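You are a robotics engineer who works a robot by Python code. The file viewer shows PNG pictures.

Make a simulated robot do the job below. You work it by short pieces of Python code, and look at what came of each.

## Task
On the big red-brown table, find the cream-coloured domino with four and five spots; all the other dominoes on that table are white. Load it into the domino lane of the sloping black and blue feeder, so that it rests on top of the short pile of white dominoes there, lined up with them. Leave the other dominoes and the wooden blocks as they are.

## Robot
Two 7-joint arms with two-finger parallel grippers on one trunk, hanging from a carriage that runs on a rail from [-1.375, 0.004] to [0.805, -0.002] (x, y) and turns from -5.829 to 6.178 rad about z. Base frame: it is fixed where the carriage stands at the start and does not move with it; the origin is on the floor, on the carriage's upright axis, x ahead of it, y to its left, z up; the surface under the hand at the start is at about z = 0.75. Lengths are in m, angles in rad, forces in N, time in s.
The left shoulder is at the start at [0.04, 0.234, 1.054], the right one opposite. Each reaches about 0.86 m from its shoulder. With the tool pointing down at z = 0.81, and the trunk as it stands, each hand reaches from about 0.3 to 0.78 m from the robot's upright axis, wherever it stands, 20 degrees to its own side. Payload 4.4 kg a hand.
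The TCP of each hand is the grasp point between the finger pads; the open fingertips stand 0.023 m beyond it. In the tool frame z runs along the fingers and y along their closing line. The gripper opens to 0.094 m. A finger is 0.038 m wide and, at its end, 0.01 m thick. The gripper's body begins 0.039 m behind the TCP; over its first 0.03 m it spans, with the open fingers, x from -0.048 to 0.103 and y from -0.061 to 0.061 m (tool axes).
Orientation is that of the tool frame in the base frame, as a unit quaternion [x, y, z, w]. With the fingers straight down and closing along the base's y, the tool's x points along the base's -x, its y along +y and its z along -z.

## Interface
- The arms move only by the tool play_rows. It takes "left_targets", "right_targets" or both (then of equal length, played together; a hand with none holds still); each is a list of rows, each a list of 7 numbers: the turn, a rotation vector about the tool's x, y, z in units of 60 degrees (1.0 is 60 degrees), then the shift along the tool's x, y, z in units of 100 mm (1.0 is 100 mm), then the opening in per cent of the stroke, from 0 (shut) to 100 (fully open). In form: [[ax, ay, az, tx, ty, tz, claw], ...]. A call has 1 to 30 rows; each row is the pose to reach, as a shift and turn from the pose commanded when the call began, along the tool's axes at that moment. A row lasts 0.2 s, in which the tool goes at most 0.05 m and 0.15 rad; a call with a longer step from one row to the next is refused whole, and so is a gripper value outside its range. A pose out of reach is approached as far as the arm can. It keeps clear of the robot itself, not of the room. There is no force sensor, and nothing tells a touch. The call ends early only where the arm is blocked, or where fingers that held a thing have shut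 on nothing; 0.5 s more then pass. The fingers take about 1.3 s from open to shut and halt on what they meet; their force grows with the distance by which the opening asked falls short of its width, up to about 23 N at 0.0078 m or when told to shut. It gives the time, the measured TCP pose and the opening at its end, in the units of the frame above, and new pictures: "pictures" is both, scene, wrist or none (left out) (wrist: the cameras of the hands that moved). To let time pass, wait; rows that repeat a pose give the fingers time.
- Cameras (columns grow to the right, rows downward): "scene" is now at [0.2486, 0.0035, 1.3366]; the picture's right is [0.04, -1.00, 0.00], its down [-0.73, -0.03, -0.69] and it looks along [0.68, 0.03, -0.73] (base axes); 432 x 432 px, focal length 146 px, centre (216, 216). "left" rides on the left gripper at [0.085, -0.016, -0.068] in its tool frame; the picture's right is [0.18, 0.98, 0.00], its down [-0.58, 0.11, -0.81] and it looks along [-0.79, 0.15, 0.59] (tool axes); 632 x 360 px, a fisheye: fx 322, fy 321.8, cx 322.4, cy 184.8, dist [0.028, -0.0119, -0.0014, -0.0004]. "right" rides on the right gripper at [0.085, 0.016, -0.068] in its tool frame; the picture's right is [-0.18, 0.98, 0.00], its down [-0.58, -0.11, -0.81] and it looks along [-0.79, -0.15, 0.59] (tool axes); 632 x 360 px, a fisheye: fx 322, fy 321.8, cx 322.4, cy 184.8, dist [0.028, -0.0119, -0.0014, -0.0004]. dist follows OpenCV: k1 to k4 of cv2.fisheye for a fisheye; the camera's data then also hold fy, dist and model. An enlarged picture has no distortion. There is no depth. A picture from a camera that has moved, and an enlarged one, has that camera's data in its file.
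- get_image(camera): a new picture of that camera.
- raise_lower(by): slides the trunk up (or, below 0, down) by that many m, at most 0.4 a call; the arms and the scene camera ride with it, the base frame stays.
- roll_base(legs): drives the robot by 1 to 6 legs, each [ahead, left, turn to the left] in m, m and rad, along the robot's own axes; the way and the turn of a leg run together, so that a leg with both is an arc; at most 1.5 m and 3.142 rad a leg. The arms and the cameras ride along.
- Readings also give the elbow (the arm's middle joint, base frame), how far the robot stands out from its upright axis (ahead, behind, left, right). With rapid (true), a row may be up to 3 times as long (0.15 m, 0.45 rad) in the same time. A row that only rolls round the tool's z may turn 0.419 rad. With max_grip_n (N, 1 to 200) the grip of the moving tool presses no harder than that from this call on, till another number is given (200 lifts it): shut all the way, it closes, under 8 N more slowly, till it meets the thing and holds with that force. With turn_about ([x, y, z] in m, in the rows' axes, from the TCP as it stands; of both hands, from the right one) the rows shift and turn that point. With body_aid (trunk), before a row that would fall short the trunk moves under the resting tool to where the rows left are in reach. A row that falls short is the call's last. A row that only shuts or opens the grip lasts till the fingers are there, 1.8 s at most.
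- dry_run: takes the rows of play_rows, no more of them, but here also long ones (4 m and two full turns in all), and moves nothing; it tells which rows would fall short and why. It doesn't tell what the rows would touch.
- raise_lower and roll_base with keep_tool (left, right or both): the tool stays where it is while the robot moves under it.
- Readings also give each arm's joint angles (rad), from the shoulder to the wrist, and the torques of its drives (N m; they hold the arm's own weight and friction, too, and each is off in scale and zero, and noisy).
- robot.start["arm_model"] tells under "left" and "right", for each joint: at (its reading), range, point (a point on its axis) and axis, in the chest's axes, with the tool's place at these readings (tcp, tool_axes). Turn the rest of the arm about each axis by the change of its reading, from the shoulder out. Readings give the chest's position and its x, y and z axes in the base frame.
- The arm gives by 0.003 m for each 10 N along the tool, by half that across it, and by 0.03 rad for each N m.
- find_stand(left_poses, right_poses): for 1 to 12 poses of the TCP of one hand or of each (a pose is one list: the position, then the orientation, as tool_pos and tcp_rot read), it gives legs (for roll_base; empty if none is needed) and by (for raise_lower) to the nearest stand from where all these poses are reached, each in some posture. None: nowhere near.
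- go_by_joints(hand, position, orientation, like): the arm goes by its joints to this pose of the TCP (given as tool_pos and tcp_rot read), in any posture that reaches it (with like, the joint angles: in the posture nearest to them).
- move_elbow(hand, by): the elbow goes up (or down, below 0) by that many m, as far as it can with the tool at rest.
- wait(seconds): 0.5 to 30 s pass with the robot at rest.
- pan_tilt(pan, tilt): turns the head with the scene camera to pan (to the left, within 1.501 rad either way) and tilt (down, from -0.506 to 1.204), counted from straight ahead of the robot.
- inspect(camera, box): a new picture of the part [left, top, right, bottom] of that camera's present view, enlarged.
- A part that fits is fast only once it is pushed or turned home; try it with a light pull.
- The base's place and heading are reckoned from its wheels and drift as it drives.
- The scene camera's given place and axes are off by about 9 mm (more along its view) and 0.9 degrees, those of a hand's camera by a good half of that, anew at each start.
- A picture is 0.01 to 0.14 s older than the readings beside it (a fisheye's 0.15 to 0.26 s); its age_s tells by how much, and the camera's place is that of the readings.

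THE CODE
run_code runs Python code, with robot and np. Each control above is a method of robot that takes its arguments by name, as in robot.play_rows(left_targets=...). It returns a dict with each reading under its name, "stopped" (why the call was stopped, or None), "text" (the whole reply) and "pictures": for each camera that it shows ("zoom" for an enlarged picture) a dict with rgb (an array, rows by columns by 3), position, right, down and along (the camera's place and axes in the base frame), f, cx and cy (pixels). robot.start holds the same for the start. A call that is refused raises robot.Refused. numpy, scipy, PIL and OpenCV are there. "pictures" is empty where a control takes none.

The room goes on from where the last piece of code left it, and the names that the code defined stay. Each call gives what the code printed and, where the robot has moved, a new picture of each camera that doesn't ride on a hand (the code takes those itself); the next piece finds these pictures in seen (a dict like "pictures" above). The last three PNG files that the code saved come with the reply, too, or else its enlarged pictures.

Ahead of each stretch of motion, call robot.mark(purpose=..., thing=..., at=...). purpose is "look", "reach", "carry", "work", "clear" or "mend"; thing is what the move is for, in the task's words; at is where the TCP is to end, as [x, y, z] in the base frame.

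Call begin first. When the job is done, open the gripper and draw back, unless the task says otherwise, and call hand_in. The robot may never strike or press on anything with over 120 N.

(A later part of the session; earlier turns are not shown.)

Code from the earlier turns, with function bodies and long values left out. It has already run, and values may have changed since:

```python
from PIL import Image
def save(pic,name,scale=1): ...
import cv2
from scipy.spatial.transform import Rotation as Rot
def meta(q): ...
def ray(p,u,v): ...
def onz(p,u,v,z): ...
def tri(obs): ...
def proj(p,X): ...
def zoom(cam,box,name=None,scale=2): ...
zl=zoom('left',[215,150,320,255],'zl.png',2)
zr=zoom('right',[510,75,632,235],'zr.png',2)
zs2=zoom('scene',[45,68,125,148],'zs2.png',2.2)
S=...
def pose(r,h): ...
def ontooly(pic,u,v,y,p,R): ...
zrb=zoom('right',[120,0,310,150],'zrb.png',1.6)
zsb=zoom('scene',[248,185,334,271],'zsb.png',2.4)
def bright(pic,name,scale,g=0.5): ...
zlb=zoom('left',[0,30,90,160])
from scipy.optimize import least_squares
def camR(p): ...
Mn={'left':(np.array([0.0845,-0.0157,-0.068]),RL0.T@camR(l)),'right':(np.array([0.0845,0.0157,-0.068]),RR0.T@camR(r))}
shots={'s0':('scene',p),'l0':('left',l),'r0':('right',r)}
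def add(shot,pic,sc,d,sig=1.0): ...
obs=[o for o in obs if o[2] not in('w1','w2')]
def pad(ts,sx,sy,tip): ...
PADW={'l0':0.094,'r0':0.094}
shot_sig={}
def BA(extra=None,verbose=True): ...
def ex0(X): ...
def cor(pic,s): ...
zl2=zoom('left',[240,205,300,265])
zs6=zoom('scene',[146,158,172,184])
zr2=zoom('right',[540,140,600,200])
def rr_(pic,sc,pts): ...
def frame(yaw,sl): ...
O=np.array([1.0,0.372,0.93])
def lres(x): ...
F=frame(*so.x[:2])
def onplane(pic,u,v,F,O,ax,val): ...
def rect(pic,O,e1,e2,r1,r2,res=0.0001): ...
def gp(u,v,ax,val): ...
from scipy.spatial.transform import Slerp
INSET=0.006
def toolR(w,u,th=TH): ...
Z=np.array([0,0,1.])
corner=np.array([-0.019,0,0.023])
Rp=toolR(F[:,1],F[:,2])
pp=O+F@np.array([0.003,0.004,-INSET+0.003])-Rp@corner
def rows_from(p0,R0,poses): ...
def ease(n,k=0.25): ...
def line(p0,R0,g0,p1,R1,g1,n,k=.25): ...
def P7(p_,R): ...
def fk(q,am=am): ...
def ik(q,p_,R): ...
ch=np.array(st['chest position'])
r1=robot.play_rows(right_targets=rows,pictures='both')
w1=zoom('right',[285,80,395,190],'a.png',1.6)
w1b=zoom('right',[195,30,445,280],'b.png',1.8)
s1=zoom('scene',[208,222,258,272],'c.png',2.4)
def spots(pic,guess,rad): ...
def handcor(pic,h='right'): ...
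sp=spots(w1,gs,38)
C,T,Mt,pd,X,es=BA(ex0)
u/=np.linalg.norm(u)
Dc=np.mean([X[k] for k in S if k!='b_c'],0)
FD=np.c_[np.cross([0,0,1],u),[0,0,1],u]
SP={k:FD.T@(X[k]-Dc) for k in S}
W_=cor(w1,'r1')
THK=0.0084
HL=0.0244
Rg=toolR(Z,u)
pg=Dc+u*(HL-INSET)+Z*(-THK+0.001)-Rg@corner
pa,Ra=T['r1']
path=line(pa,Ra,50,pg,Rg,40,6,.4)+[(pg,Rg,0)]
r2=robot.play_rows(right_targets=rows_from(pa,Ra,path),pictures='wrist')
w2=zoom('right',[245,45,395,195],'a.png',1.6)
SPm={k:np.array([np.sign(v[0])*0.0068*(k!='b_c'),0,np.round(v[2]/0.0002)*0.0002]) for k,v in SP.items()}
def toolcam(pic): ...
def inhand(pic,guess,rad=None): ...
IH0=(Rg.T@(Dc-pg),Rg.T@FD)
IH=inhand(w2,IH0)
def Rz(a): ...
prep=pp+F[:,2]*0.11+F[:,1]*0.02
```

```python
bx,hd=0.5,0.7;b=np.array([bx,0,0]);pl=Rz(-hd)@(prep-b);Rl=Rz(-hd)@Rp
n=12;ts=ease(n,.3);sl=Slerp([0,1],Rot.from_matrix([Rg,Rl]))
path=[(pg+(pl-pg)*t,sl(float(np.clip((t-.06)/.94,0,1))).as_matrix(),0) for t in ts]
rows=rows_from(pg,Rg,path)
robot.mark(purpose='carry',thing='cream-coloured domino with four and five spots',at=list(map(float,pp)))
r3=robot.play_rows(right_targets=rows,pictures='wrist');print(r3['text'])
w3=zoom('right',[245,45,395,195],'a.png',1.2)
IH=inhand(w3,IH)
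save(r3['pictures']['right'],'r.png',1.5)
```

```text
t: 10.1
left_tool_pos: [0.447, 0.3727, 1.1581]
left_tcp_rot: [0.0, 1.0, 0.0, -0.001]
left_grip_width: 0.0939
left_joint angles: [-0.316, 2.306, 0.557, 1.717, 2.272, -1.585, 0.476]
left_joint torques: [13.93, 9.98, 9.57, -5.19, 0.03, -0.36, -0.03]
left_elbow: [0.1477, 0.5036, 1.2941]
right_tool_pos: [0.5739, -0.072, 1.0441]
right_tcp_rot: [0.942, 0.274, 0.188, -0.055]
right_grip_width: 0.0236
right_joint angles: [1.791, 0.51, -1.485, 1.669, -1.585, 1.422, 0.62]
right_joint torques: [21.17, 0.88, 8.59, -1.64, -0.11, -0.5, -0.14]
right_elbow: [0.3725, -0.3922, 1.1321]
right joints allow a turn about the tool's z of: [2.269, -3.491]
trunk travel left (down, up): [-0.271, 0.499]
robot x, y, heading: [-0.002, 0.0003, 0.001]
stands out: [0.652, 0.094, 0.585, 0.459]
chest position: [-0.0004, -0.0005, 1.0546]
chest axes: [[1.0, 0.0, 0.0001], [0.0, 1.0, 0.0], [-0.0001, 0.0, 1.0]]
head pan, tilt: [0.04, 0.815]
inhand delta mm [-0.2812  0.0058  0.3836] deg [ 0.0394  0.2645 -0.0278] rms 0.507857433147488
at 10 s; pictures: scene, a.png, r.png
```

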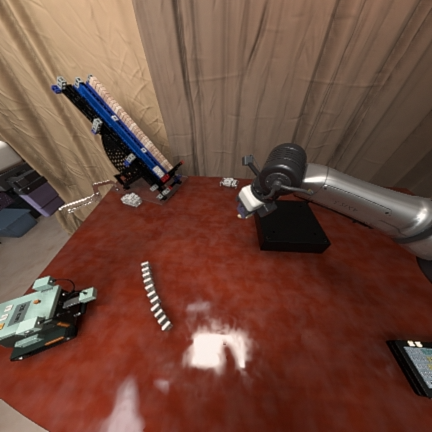

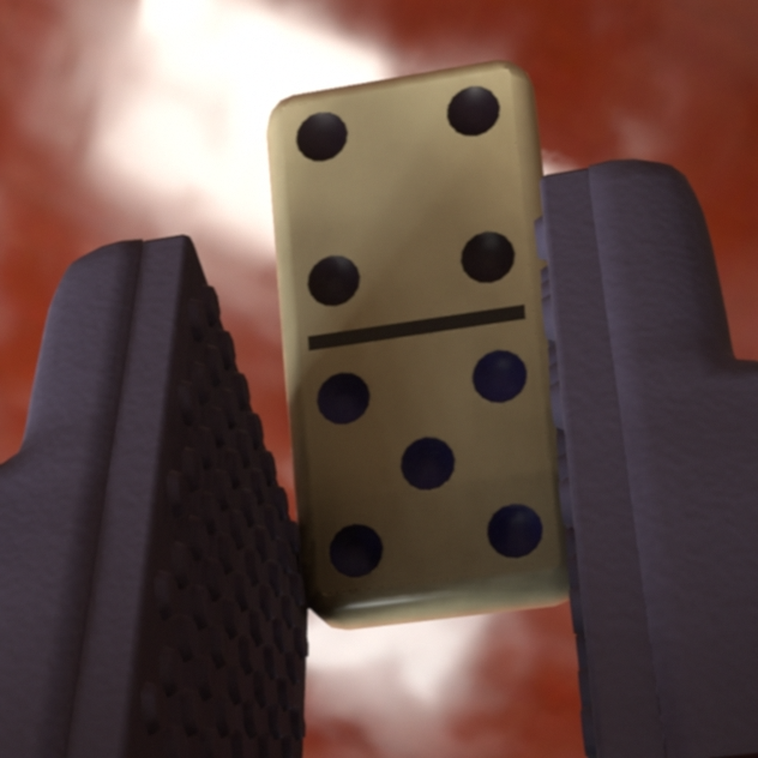

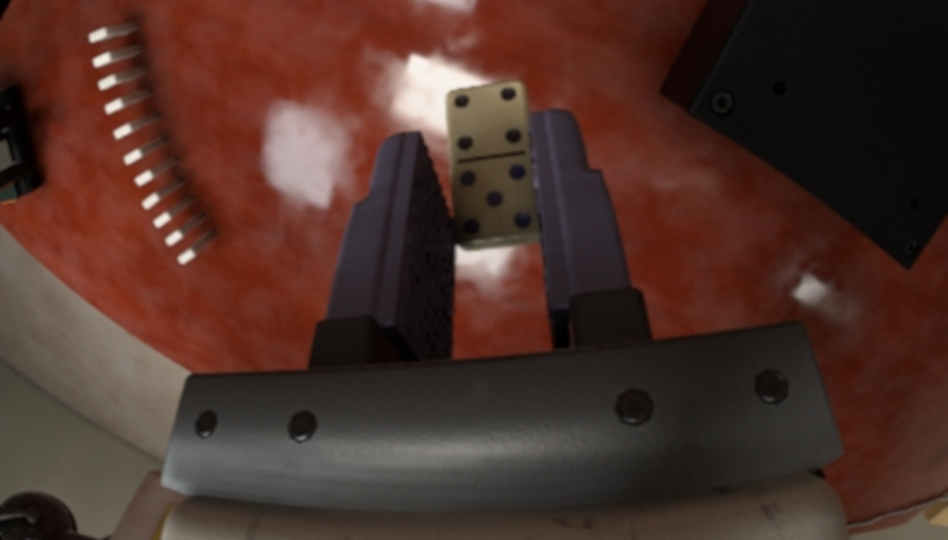

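```python
k_=0.5/(np.sin(hd/2)/(hd/2))
r4=robot.roll_base(legs=[[float(k_*np.cos(hd/2+0.004)),float(-k_*np.sin(hd/2+0.004)),hd]]);print(r4['text'])
g4=robot.get_image(camera='right')['pictures']['right'];save(g4,'r.png',2);print(meta(g4),prep)
save(r4['pictures']['scene'],'s.png',2)
```

```text
t: 13.4
left_tool_pos: [0.6071, 0.5697, 1.1589]
left_tcp_rot: [-0.335, 0.942, 0.0, 0.0]
left_grip_width: 0.0939
left_joint angles: [-0.316, 2.306, 0.557, 1.717, 2.272, -1.585, 0.476]
left_joint torques: [13.89, 10.49, 9.43, -5.09, 0.03, -0.35, -0.02]
left_elbow: [0.2926, 0.4832, 1.2941]
right_tool_pos: [0.9877, 0.304, 1.0443]
right_tcp_rot: [0.796, 0.573, 0.157, -0.114]
right_grip_width: 0.0236
right_joint angles: [1.791, 0.51, -1.484, 1.669, -1.585, 1.422, 0.618]
right_joint torques: [20.34, 1.41, 8.12, -1.48, -0.13, -0.55, -0.19]
right_elbow: [1.0328, -0.0666, 1.1327]
trunk travel left (down, up): [-0.271, 0.499]
robot x, y, heading: [0.4973, -0.0017, 0.682]
stands out: [0.652, 0.094, 0.585, 0.46]
chest position: [0.4963, -0.0021, 1.0542]
chest axes: [[0.7752, 0.6317, -0.0002], [-0.6317, 0.7752, -0.0003], [0.0, 0.0003, 1.0]]
head pan, tilt: [0.04, 0.815]
{'position': array([1.0205, 0.3501, 1.1408]), 'right': array([ 0.8785, -0.4728, -0.0692]), 'down': array([-0.3715, -0.7668,  0.5235]), 'along': array([-0.3005, -0.4341, -0.8492]), 'f': 322.0, 'cx': 322.4, 'cy': 184.8, 'fy': 321.8, 'dist': array([ 0.028 , -0.0119, -0.0014, -0.0004]), 'model': 'fisheye', 'age_s': 0.222} [0.9855 0.3159 1.0454]
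at 13 s; pictures: scene, r.png, s.png
```

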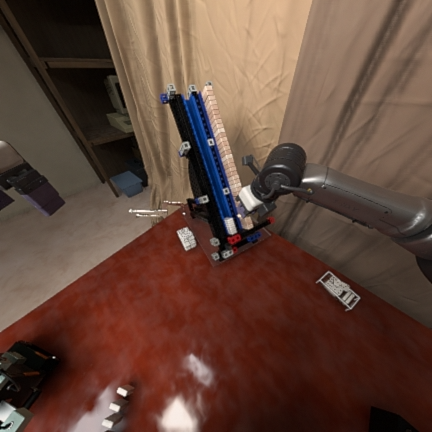

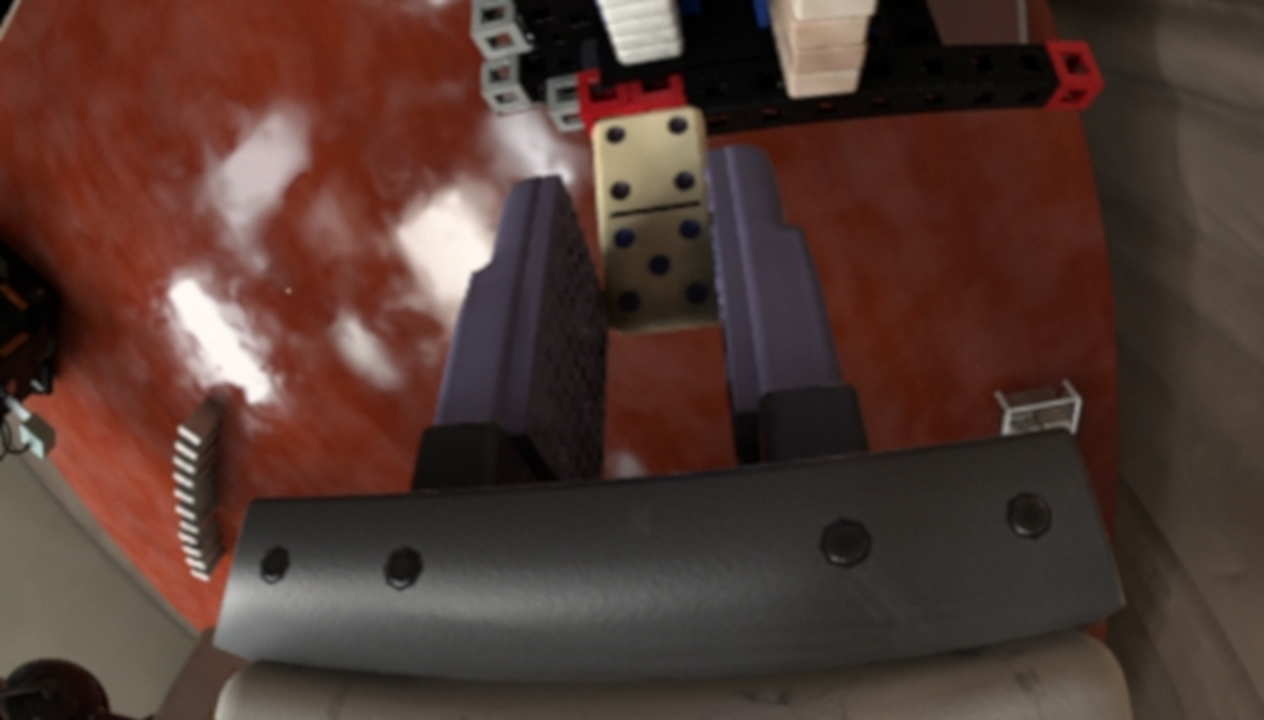

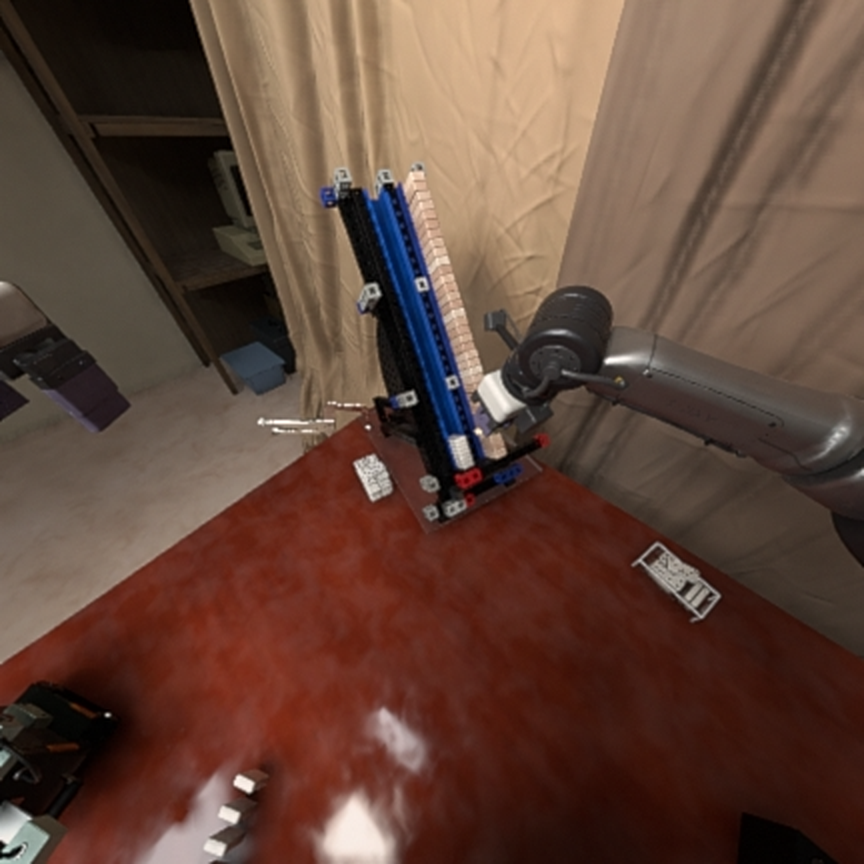

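```python
s4=zoom('scene',[205,205,265,265]);bright(s4,'a.png',2.6,.7)
s4b=zoom('scene',[185,140,295,250]);bright(s4b,'b.png',2.6,.7)
w4=zoom('right',[230,0,450,110]);bright(w4,'c.png',1.8,.7)
```

```text
at 13 s; pictures: a.png, b.png, c.png
```

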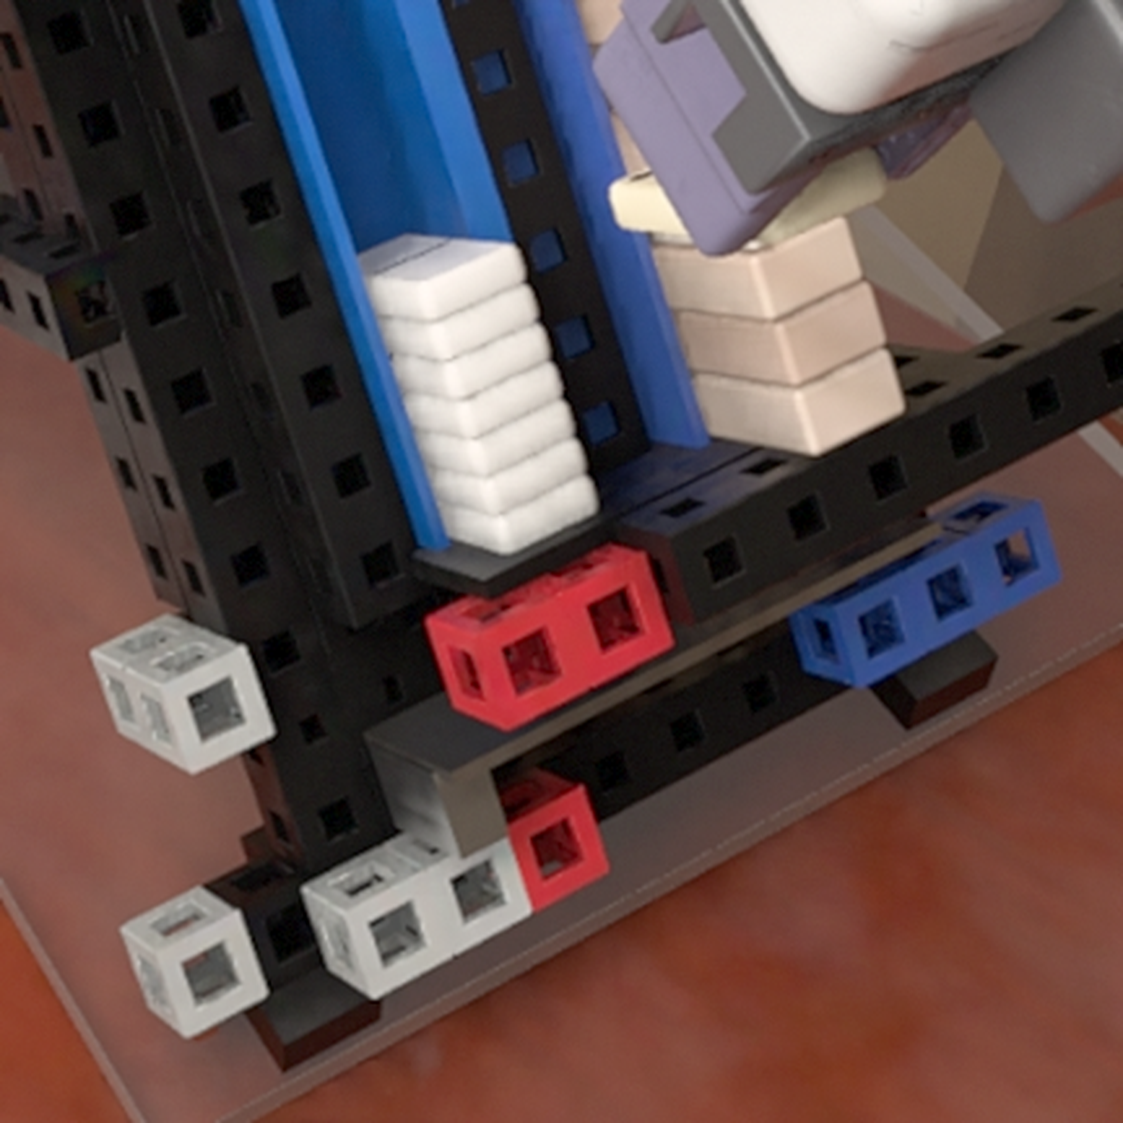

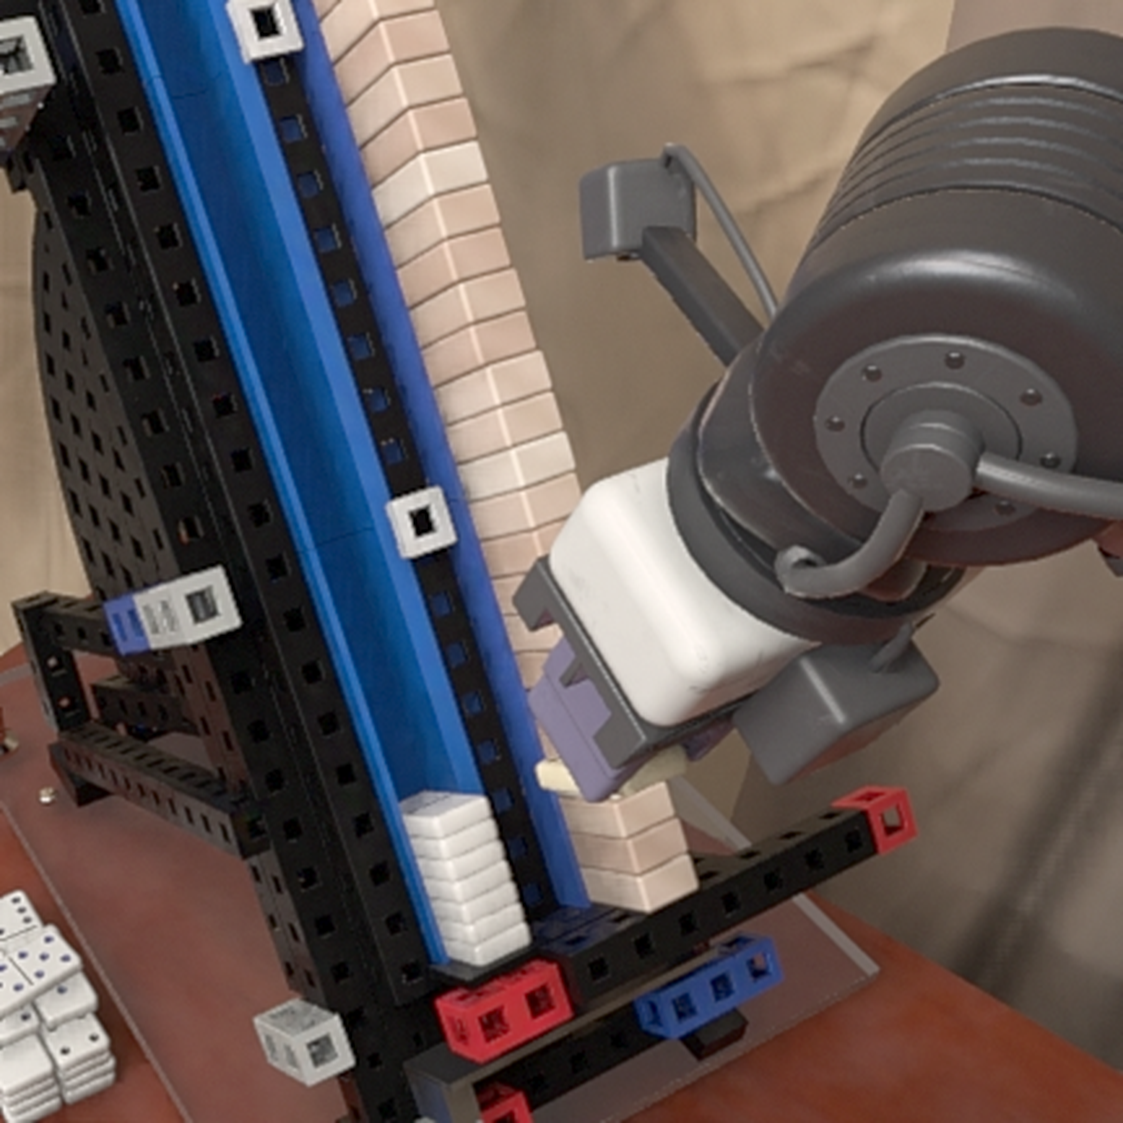

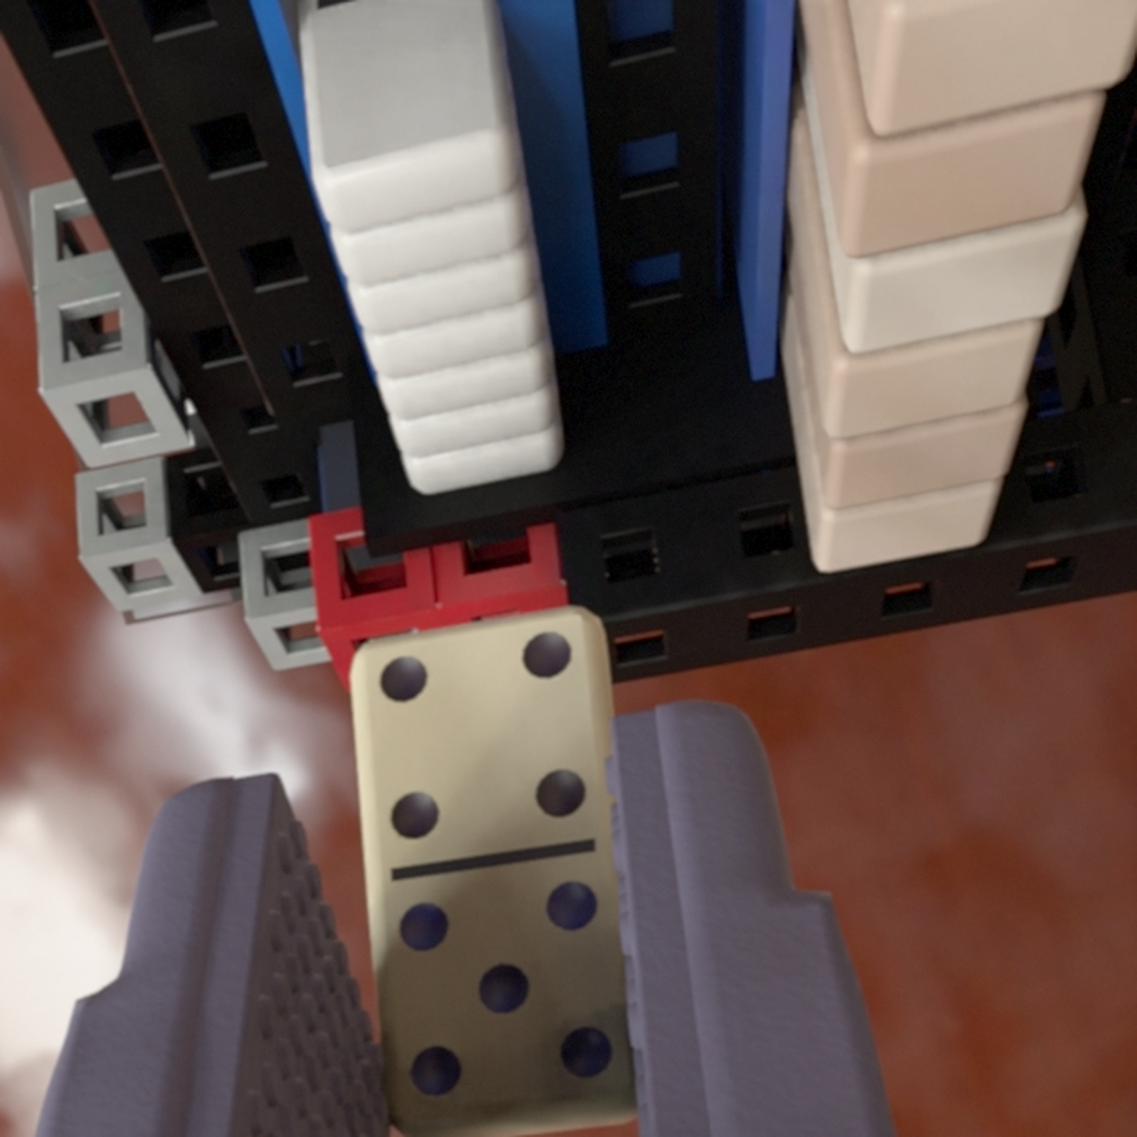

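```python
shots['r4']=('right',meta(w4));shots['s4']=('scene',meta(s4));PADW['r4']=0.0236
shot_sig['r4']=[.006,.006,.001,.002,.002,.012];shot_sig['s4']=[.005,.005,.001,.0015,.0015,.012]
add('s4',s4,2.6,{'r1':(424,618),'r2':(451,708),'r3':(507,731),'r4':(480,638),'r5':(675,648),'r6':(646,553),'g1':(90,653),'g2':(114,738),'g3':(276,735),'g4':(247,644),'g6':(191,773),
 'c1':(121,930),'c2':(200,886),'c4':(241,908),'c5':(268,995),'c6':(188,1038),'c7':(146,1010),'bw1':(696,448),'bw2':(709,441),'nw1':(447,545),'nw2':(420,545),'bp':(487,583),pad('r4',1,-1,1):(0,0)})
obs.pop()
add('s4',s4b,2.6,{'screw2':(47,795),'t1':(241,624),'t2':(222,565),'t4':(105,602),'t5':(120,654)},.8)
add('r4',w4,1.8,{'r4':(319,630),'r1':(309,517),'g4':(152,368),'g3':(193,447),'g6':(85,467),'g1':(30,191),'c1':(76,474),'c2':(163,459),'c4':(168,540),'c5':(205,597),'c6':(121,612),'bw1':(752,380),'bw2':(775,377),'bp':(366,540)},1.2)
add('l0',zl,2,{'c7':(779,173),'c1':(836,255),'c5':(659,259),'c4':(716,341)})
add('l0',zl2,1.8,{'bw2':(384,517),'nw1':(560,331),'nw2':(600,309),'bp':(445,380)},1.6)
import time;t0=time.time()
C,T,Mt,pd,X,es=BA(ex0);print(time.time()-t0,pd,Mt['right'],T['r4'],pose(r4,'right'))
for k in X:
    if k[0] not in 'hk' and k not in S: print(k,F.T@(X[k]-O)*1000)
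```

```text
cost 32.275948963044456 n 157
[[-0.0077 -0.0061  0.0107  0.0091  0.0069 -0.0146]
 [ 0.0033 -0.0045 -0.0089 -0.0041  0.003   0.0012]
 [-0.0015  0.0017  0.003  -0.0021 -0.0003  0.0032]]
s0 [ 0.     -0.     -0.0001  0.0001 -0.0001  0.0001]
l0 [ 0.0001  0.0004  0.0001  0.0003 -0.0002 -0.    ]
r0 [ 0.0002 -0.     -0.0001  0.     -0.0008  0.0001]
r1 [-0.0004 -0.0004  0.0002  0.0002  0.      0.0003]
s1 [ 0.0001  0.0001  0.      0.     -0.0001  0.    ]
r4 [-0.0005 -0.0005 -0.0005  0.0011  0.0001  0.006 ]
s4 [ 0.     -0.0005  0.0001 -0.0003 -0.0003  0.0001]
6.37611985206604 [ 0.0185  0.0008  0.0229 -0.0283] (array([ 0.0814,  0.0136, -0.0676]), array([[-0.1845, -0.5792, -0.7941],
       [ 0.9828, -0.1105, -0.1477],
       [-0.0022, -0.8077,  0.5896]])) (array([0.9886, 0.3051, 1.0452]), array([[ 0.2888,  0.9499,  0.1198],
       [ 0.8777, -0.3126,  0.3633],
       [ 0.3825,  0.0002, -0.9239]])) (array([0.9877, 0.304 , 1.0443]), array([[ 0.2938,  0.9484,  0.1193],
       [ 0.8768, -0.3171,  0.3616],
       [ 0.3807, -0.0016, -0.9247]]))
bp [-14.8242 -57.0198   3.0192]
bw1 [ 48.2038 -56.8059 -10.8657]
bw2 [ 51.5865 -56.4391 -10.3512]
c1 [ -89.8036 -119.7559  -70.6136]
c2 [ -69.7273 -119.4591  -69.8489]
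c4 [ -69.5422 -119.7055  -50.6126]
c5 [ -69.4614 -140.0548  -50.1902]
c6 [ -89.5254 -139.7999  -49.8717]
c7 [ -91.1587 -138.9314  -69.2344]
g1 [-71.729  -64.1209 -83.479 ]
g2 [-73.2554 -83.4089 -81.6419]
g3 [-51.4834 -84.0308 -42.4888]
g4 [-51.1997 -63.9545 -42.795 ]
g6 [-72.2926 -83.0275 -41.8886]
nw1 [ -8.0436 -57.2696 -24.2777]
nw2 [-10.7531 -57.1186 -31.4455]
plate [-100.7889 -173.525   -69.8655]
r1 [-25.2568 -62.5718  -7.1709]
r2 [-26.3186 -81.9292  -6.1113]
r3 [-25.2566 -82.477   13.8629]
r4 [-24.9168 -62.8376  13.4708]
r5 [ 15.3106 -82.9223  13.4606]
r6 [ 15.9189 -62.9286  12.6536]
screw [ -78.0148 -151.6023  -80.2342]
screw2 [ -75.6357   23.8276 -290.4993]
t1 [-50.1819  93.0465  -7.5805]
t2 [-49.2863 113.797   -8.9959]
t3 [-68.6337 114.5001 -11.414 ]
t4 [-69.3657 113.189  -91.2316]
t5 [-71.3563  92.538  -87.8283]
at 13 s; pictures: none, as the robot has not moved
```

```python
def mkL():
    A_=cor(zl2,'l0');B_=cor(zs6,'s0');C_=cor(zr2,'r0');D_=cor(zs2,'s0');F_=cor(zr,'r0');S_=cor(s4,'s4');Sb=cor(s4b,'s4');W_=cor(w4,'r4')
    return {
'nearwall_outer_base':rr_(A_,1.8,[(600,309),(903,778)])+rr_(B_,2.5,[(570,850),(0,248)])+rr_(C_,1.8,[(50,366),(914,927),(1137,1073)])+rr_(D_,2.2,[(334,210)])+rr_(S_,2.6,[(420,545),(240,0)])+rr_(Sb,2.6,[(119,0)]),
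'nearwall_inner_top':rr_(A_,1.8,[(560,331),(840,773)])+rr_(B_,2.5,[(607,817),(0,163)])+rr_(C_,1.8,[(307,580),(889,958),(1137,1118)])+rr_(D_,2.2,[(342,197)])+rr_(S_,2.6,[(447,545),(273,0)])+rr_(W_,1.8,[(274,0),(305,112)]),
'nearwall_outer_top':rr_(A_,1.8,[(567,325),(855,774)])+rr_(C_,1.8,[(906,947),(1137,1098)])+rr_(W_,1.8,[(249,0),(308,178)]),
'farwall_inner_top':rr_(A_,1.8,[(690,700),(732,766)])+rr_(B_,2.5,[(392,378),(45,0)])+rr_(C_,1.8,[(750,1026),(924,1137)])+rr_(S_,2.6,[(397,0),(467,233)]),
'farwall_outer_top':rr_(A_,1.8,[(663,712),(695,763)])+rr_(B_,2.5,[(437,346),(120,0)])+rr_(C_,1.8,[(522,936),(815,1135)])+rr_(S_,2.6,[(438,0),(512,240)])+rr_(W_,1.8,[(574,0),(608,344)]),
'floor_far':rr_(C_,1.8,[(786,962),(360,690)])+rr_(B_,2.5,[(0,120),(310,455)]),
'blockwall_top':rr_(A_,1.8,[(384,517),(530,750)])+rr_(B_,2.5,[(884,585),(367,0)])+rr_(W_,1.8,[(775,377),(795,0)]),
'block_top_near':rr_(A_,1.8,[(217,606),(297,732)])+rr_(B_,2.5,[(1005,462),(610,0)])+rr_(Sb,2.6,[(380,0),(520,500)])+rr_(W_,1.8,[(828,520),(885,20)]),
'block_top_far':rr_(A_,1.8,[(177,665),(214,718)])+rr_(B_,2.5,[(1035,320),(752,0)])+rr_(W_,1.8,[(1000,490),(1103,95)]),
'dom_top_far':rr_(A_,1.8,[(414,464),(586,730)])+rr_(B_,2.5,[(484,340),(770,660)])+rr_(W_,1.8,[(517,160),(563,445)])+rr_(S_,2.6,[(524,260),(596,495)]),
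'dom_top_near':rr_(A_,1.8,[(460,405),(645,680)])+rr_(B_,2.5,[(385,415),(657,720)])+rr_(W_,1.8,[(319,195),(406,475)])+rr_(S_,2.6,[(424,300),(500,535)])}
L=mkL()
so=least_squares(lres,np.r_[-0.305,0.87,np.zeros(2*len(L))],x_scale=.001)
print(np.degrees(so.x[:2]),np.round(lres(so.x)*1000,1))
for i,k in enumerate(L):print(k,np.round(so.x[2+2*i:4+2*i]*1000,1))
F=frame(*so.x[:2])
W_=cor(w4,'r4');S_=cor(s4,'s4')
print('pile top',onplane(cor(zs6,'s0'),296/2.5,478/2.5,F,O,0,-0.006),onplane(S_,358/2.6,253/2.6,F,O,0,0.003))
for sv in (0.001,0.002,0.003):print(sv,[onplane(W_,a/1.8,b/1.8,F,O,1,sv) for a,b in [(326,166),(494,127),(319,8)]],[onplane(S_,a/2.6,b/2.6,F,O,1,sv) for a,b in [(383,272),(450,240)]])
print(F.T@(tri([(W_,319/1.8,4/1.8),(S_,383/2.6,272/2.6),(cor(zl2,'l0'),750/1.8,639/1.8)])[0]-O)*1000,F.T@(tri([(S_,450/2.6,240/2.6),(cor(zl2,'l0'),713/1.8,674/1.8)])[0]-O)*1000)
IH=inhand(w3,IH);pa,Ra=T['r4']
print('held',F.T@(pa+Ra@IH[0]-O)*1000,np.degrees(Rot.from_matrix(F.T@Ra@IH[1]).as_rotvec()))
def box(c,R,lo,hi):
    V=np.array([[x,y,z] for x in (lo[0],hi[0]) for y in (lo[1],hi[1]) for z in (lo[2],hi[2])])@R.T+c
    return [(V[i],V[j]) for i in range(8) for j in range(i) if bin(i^j).count('1')==1]
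def overlay(pic,segs,name,sc=2,g=.7):
    im=cv2.resize(((np.asarray(pic['rgb'])/255.)**g*255).astype('uint8'),None,fx=sc,fy=sc,interpolation=cv2.INTER_CUBIC)
    for col,ss in segs:
        for a,b in ss: cv2.line(im,tuple(int(v) for v in (proj(pic,a)*sc-.5)*16),tuple(int(v) for v in (proj(pic,b)*sc-.5)*16),col,1,cv2.LINE_AA,4)
    Image.fromarray(im).save(name)
DLO,DHI=(-.0122,-.0084,-.0244),(.0122,0,.0244)
def held(pa,Ra):return [((255,0,0),box(pa+Ra@IH[0],Ra@IH[1],DLO,DHI)),((255,255,0),box(pa,Ra,(-.0185,-.0225,-.028),(.0185,-.0126,.023))+box(pa,Ra,(-.026,-.047,-.058),(.026,.047,-.039)))]
overlay(S_,held(pa,Ra),'a.png',2.6)
```

```text
[-17.8035  49.9426] [-0.5  0.2 -0.3  0.   0.9  0.3 -0.1 -0.3 -0.6  0.2  0.3 -0.5  0.6 -0.5
 -0.2 -0.1 -0.5 -0.3 -0.   0.9  0.3 -0.5 -0.1  0.4  0.3 -0.3  0.1 -0.1
  0.1 -0.1 -0.2 -0.3  0.2  0.4  0.4  1.1 -1.3 -0.4 -0.  -0.2 -0.   0.4
 -0.  -0.  -0.2  0.1  0.  -0.1  0.7 -0.7  0.  -0.  -0.1 -0.4  0.4  0.3
 -0.3 -0.  -0.2  0.1  0.3 -0.3 -1.4  1.8 -0.4  0.2 -0.5  0.1 -0.1  1.
 -1.   0.6 -0.5 -0.2  0.3  0.5 -0.1 -0.3 -0.1  0.3 -0.5  0.6 -0.4  0.3
 -0.2  0.2 -0.  -0. ]
nearwall_outer_base [-10.7 -31.3]
nearwall_inner_top [ -8.  -23.6]
nearwall_outer_top [-10.8 -24. ]
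farwall_inner_top [ 16.9 -22. ]
farwall_outer_top [ 27.1 -22.3]
floor_far [ 21.2 -52.6]
blockwall_top [ 51.7 -11. ]
block_top_near [54.1 23.2]
block_top_far [76.7 23.8]
dom_top_far [18.1 -3.1]
dom_top_near [-6.  -2.4]
pile top [ -6.       2.6077 -25.3009] [  3.      3.688 -45.803]
0.001 [array([-4.6831,  1.    , -6.2607]), array([15.9782,  1.    , -6.1553]), array([ -3.8091,   1.    , -28.5581])] [array([  0.8845,   1.    , -31.9806]), array([ 19.1547,   1.    , -34.3529])]
0.002 [array([-4.4914,  2.    , -5.2123]), array([16.0296,  2.    , -5.1075]), array([ -3.6233,   2.    , -27.3582])] [array([ -1.0083,   2.    , -27.8425]), array([ 17.1138,   2.    , -30.1955])]
0.003 [array([-4.2997,  3.    , -4.1638]), array([16.081 ,  3.    , -4.0598]), array([ -3.4375,   3.    , -26.1583])] [array([ -2.9011,   3.    , -23.7043]), array([ 15.0729,   3.    , -26.0382])]
[ -2.7311   2.9787 -25.8219] [ 15.9257   2.385  -27.7274]
inhand delta mm [-0.0116 -0.0207  0.0033] deg [0.0196 0.034  0.0289] rms 0.5096552082672775
held [ 9.8127 26.4297 95.7892] [-0.4849 -0.6842  0.4162]
at 13 s; pictures: a.png
```

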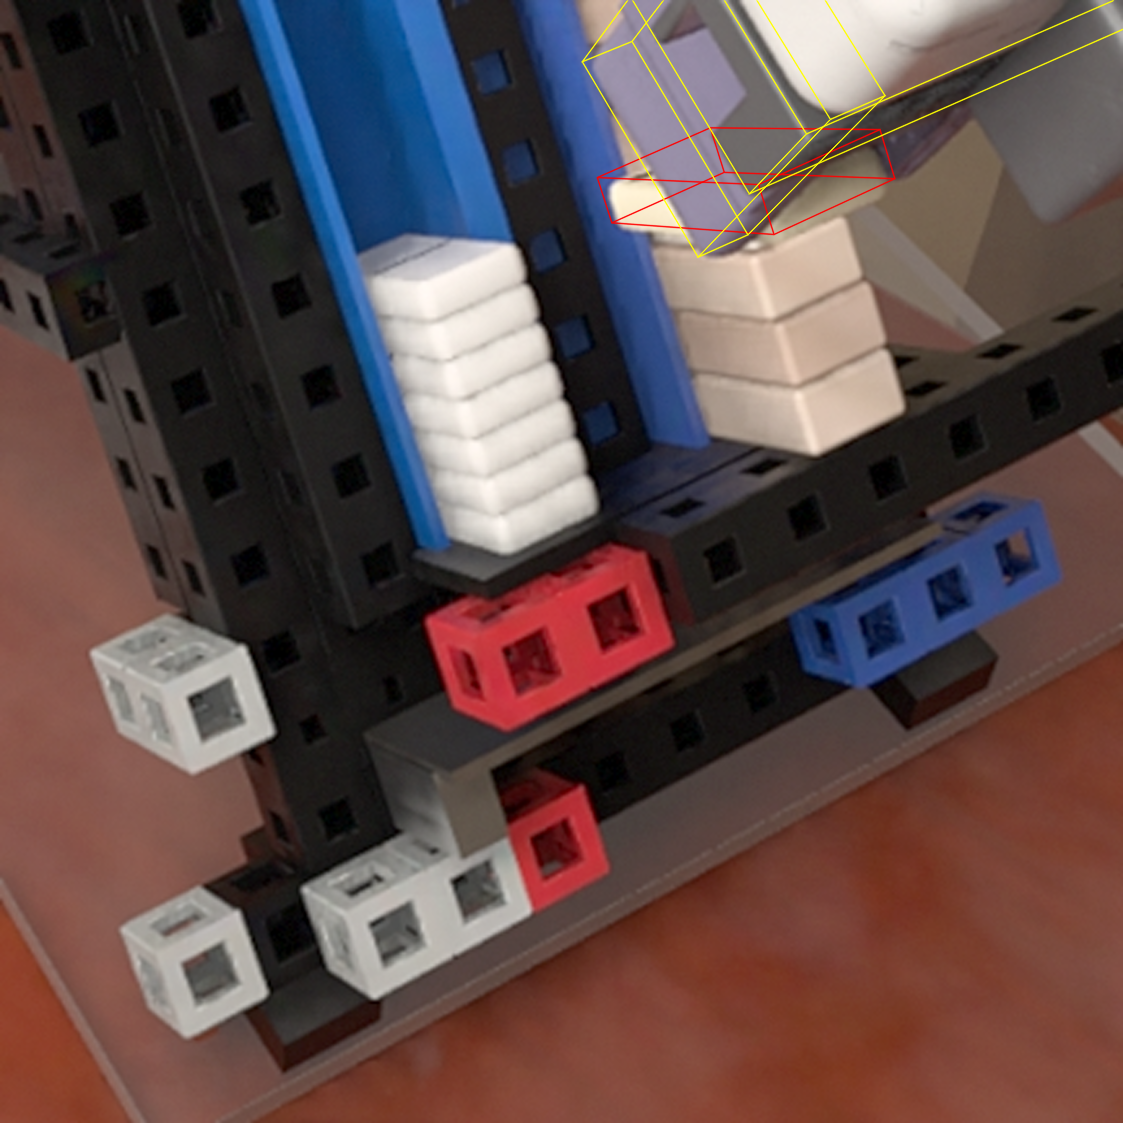

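```python
def tool_for(c,IH=None):
    IH=IH or globals()['IH'];R=F@IH[1].T;return O+F@np.array(c)/1000-R@IH[0],R
p5,R5=tool_for([6,16,7]);pfin,_=tool_for([6,12,-24.5])
rows=rows_from(pa,Ra,line(pa,Ra,0,p5,R5,0,8,.4))
print(robot.dry_run(right_targets=rows+rows_from(pa,Ra,[(pfin,R5,0)]))['text'])
robot.mark(purpose='carry',thing='cream-coloured domino with four and five spots',at=list(map(float,pfin)))
r5=robot.play_rows(right_targets=rows,pictures='wrist');print(r5['text'])
w5=zoom('right',[235,0,415,180]);s5=zoom('scene',[200,180,260,240])
def toolpose(pic):
    Rt=camR(pic)@Mn['right'][1].T;return np.array(pic['position'])-Rt@Mn['right'][0],Rt
print(toolpose(w5)[0]-p5,pose(r5,'right')[0]-p5)
bright(w5,'a.png',1.8,.7);bright(s5,'b.png',2.6,.7);save(r5['pictures']['right'],'r.png',2)
```

```text
every row is in reach
t: 15.3
left_tool_pos: [0.6073, 0.5699, 1.159]
left_tcp_rot: [-0.335, 0.942, 0.0, 0.0]
left_grip_width: 0.0939
left_joint angles: [-0.316, 2.306, 0.557, 1.717, 2.272, -1.585, 0.476]
left_joint torques: [13.93, 9.95, 9.52, -5.13, 0.04, -0.34, -0.02]
left_elbow: [0.2926, 0.4832, 1.2941]
right_tool_pos: [1.0051, 0.3641, 0.9795]
right_tcp_rot: [0.794, 0.575, 0.156, -0.122]
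right_grip_width: 0.0236
right_joint angles: [1.679, 0.384, -1.527, 1.471, -1.667, 1.312, 0.541]
right_joint torques: [22.23, 1.12, 9.13, -1.15, -0.11, -0.57, -0.11]
right_elbow: [1.0228, -0.022, 1.0955]
right joints allow a turn about the tool's z of: [2.443, -3.491]
trunk travel left (down, up): [-0.271, 0.499]
robot x, y, heading: [0.4976, -0.0017, 0.682]
stands out: [0.703, 0.094, 0.585, 0.415]
chest position: [0.4965, -0.0018, 1.0542]
chest axes: [[0.7751, 0.6319, 0.0], [-0.6319, 0.7751, 0.0], [0.0, 0.0, 1.0]]
head pan, tilt: [0.04, 0.815]
[ 0.0003  0.002  -0.0001] [ 0.0011 -0.0001 -0.0005]
at 15 s; pictures: scene, a.png, b.png, r.png
```

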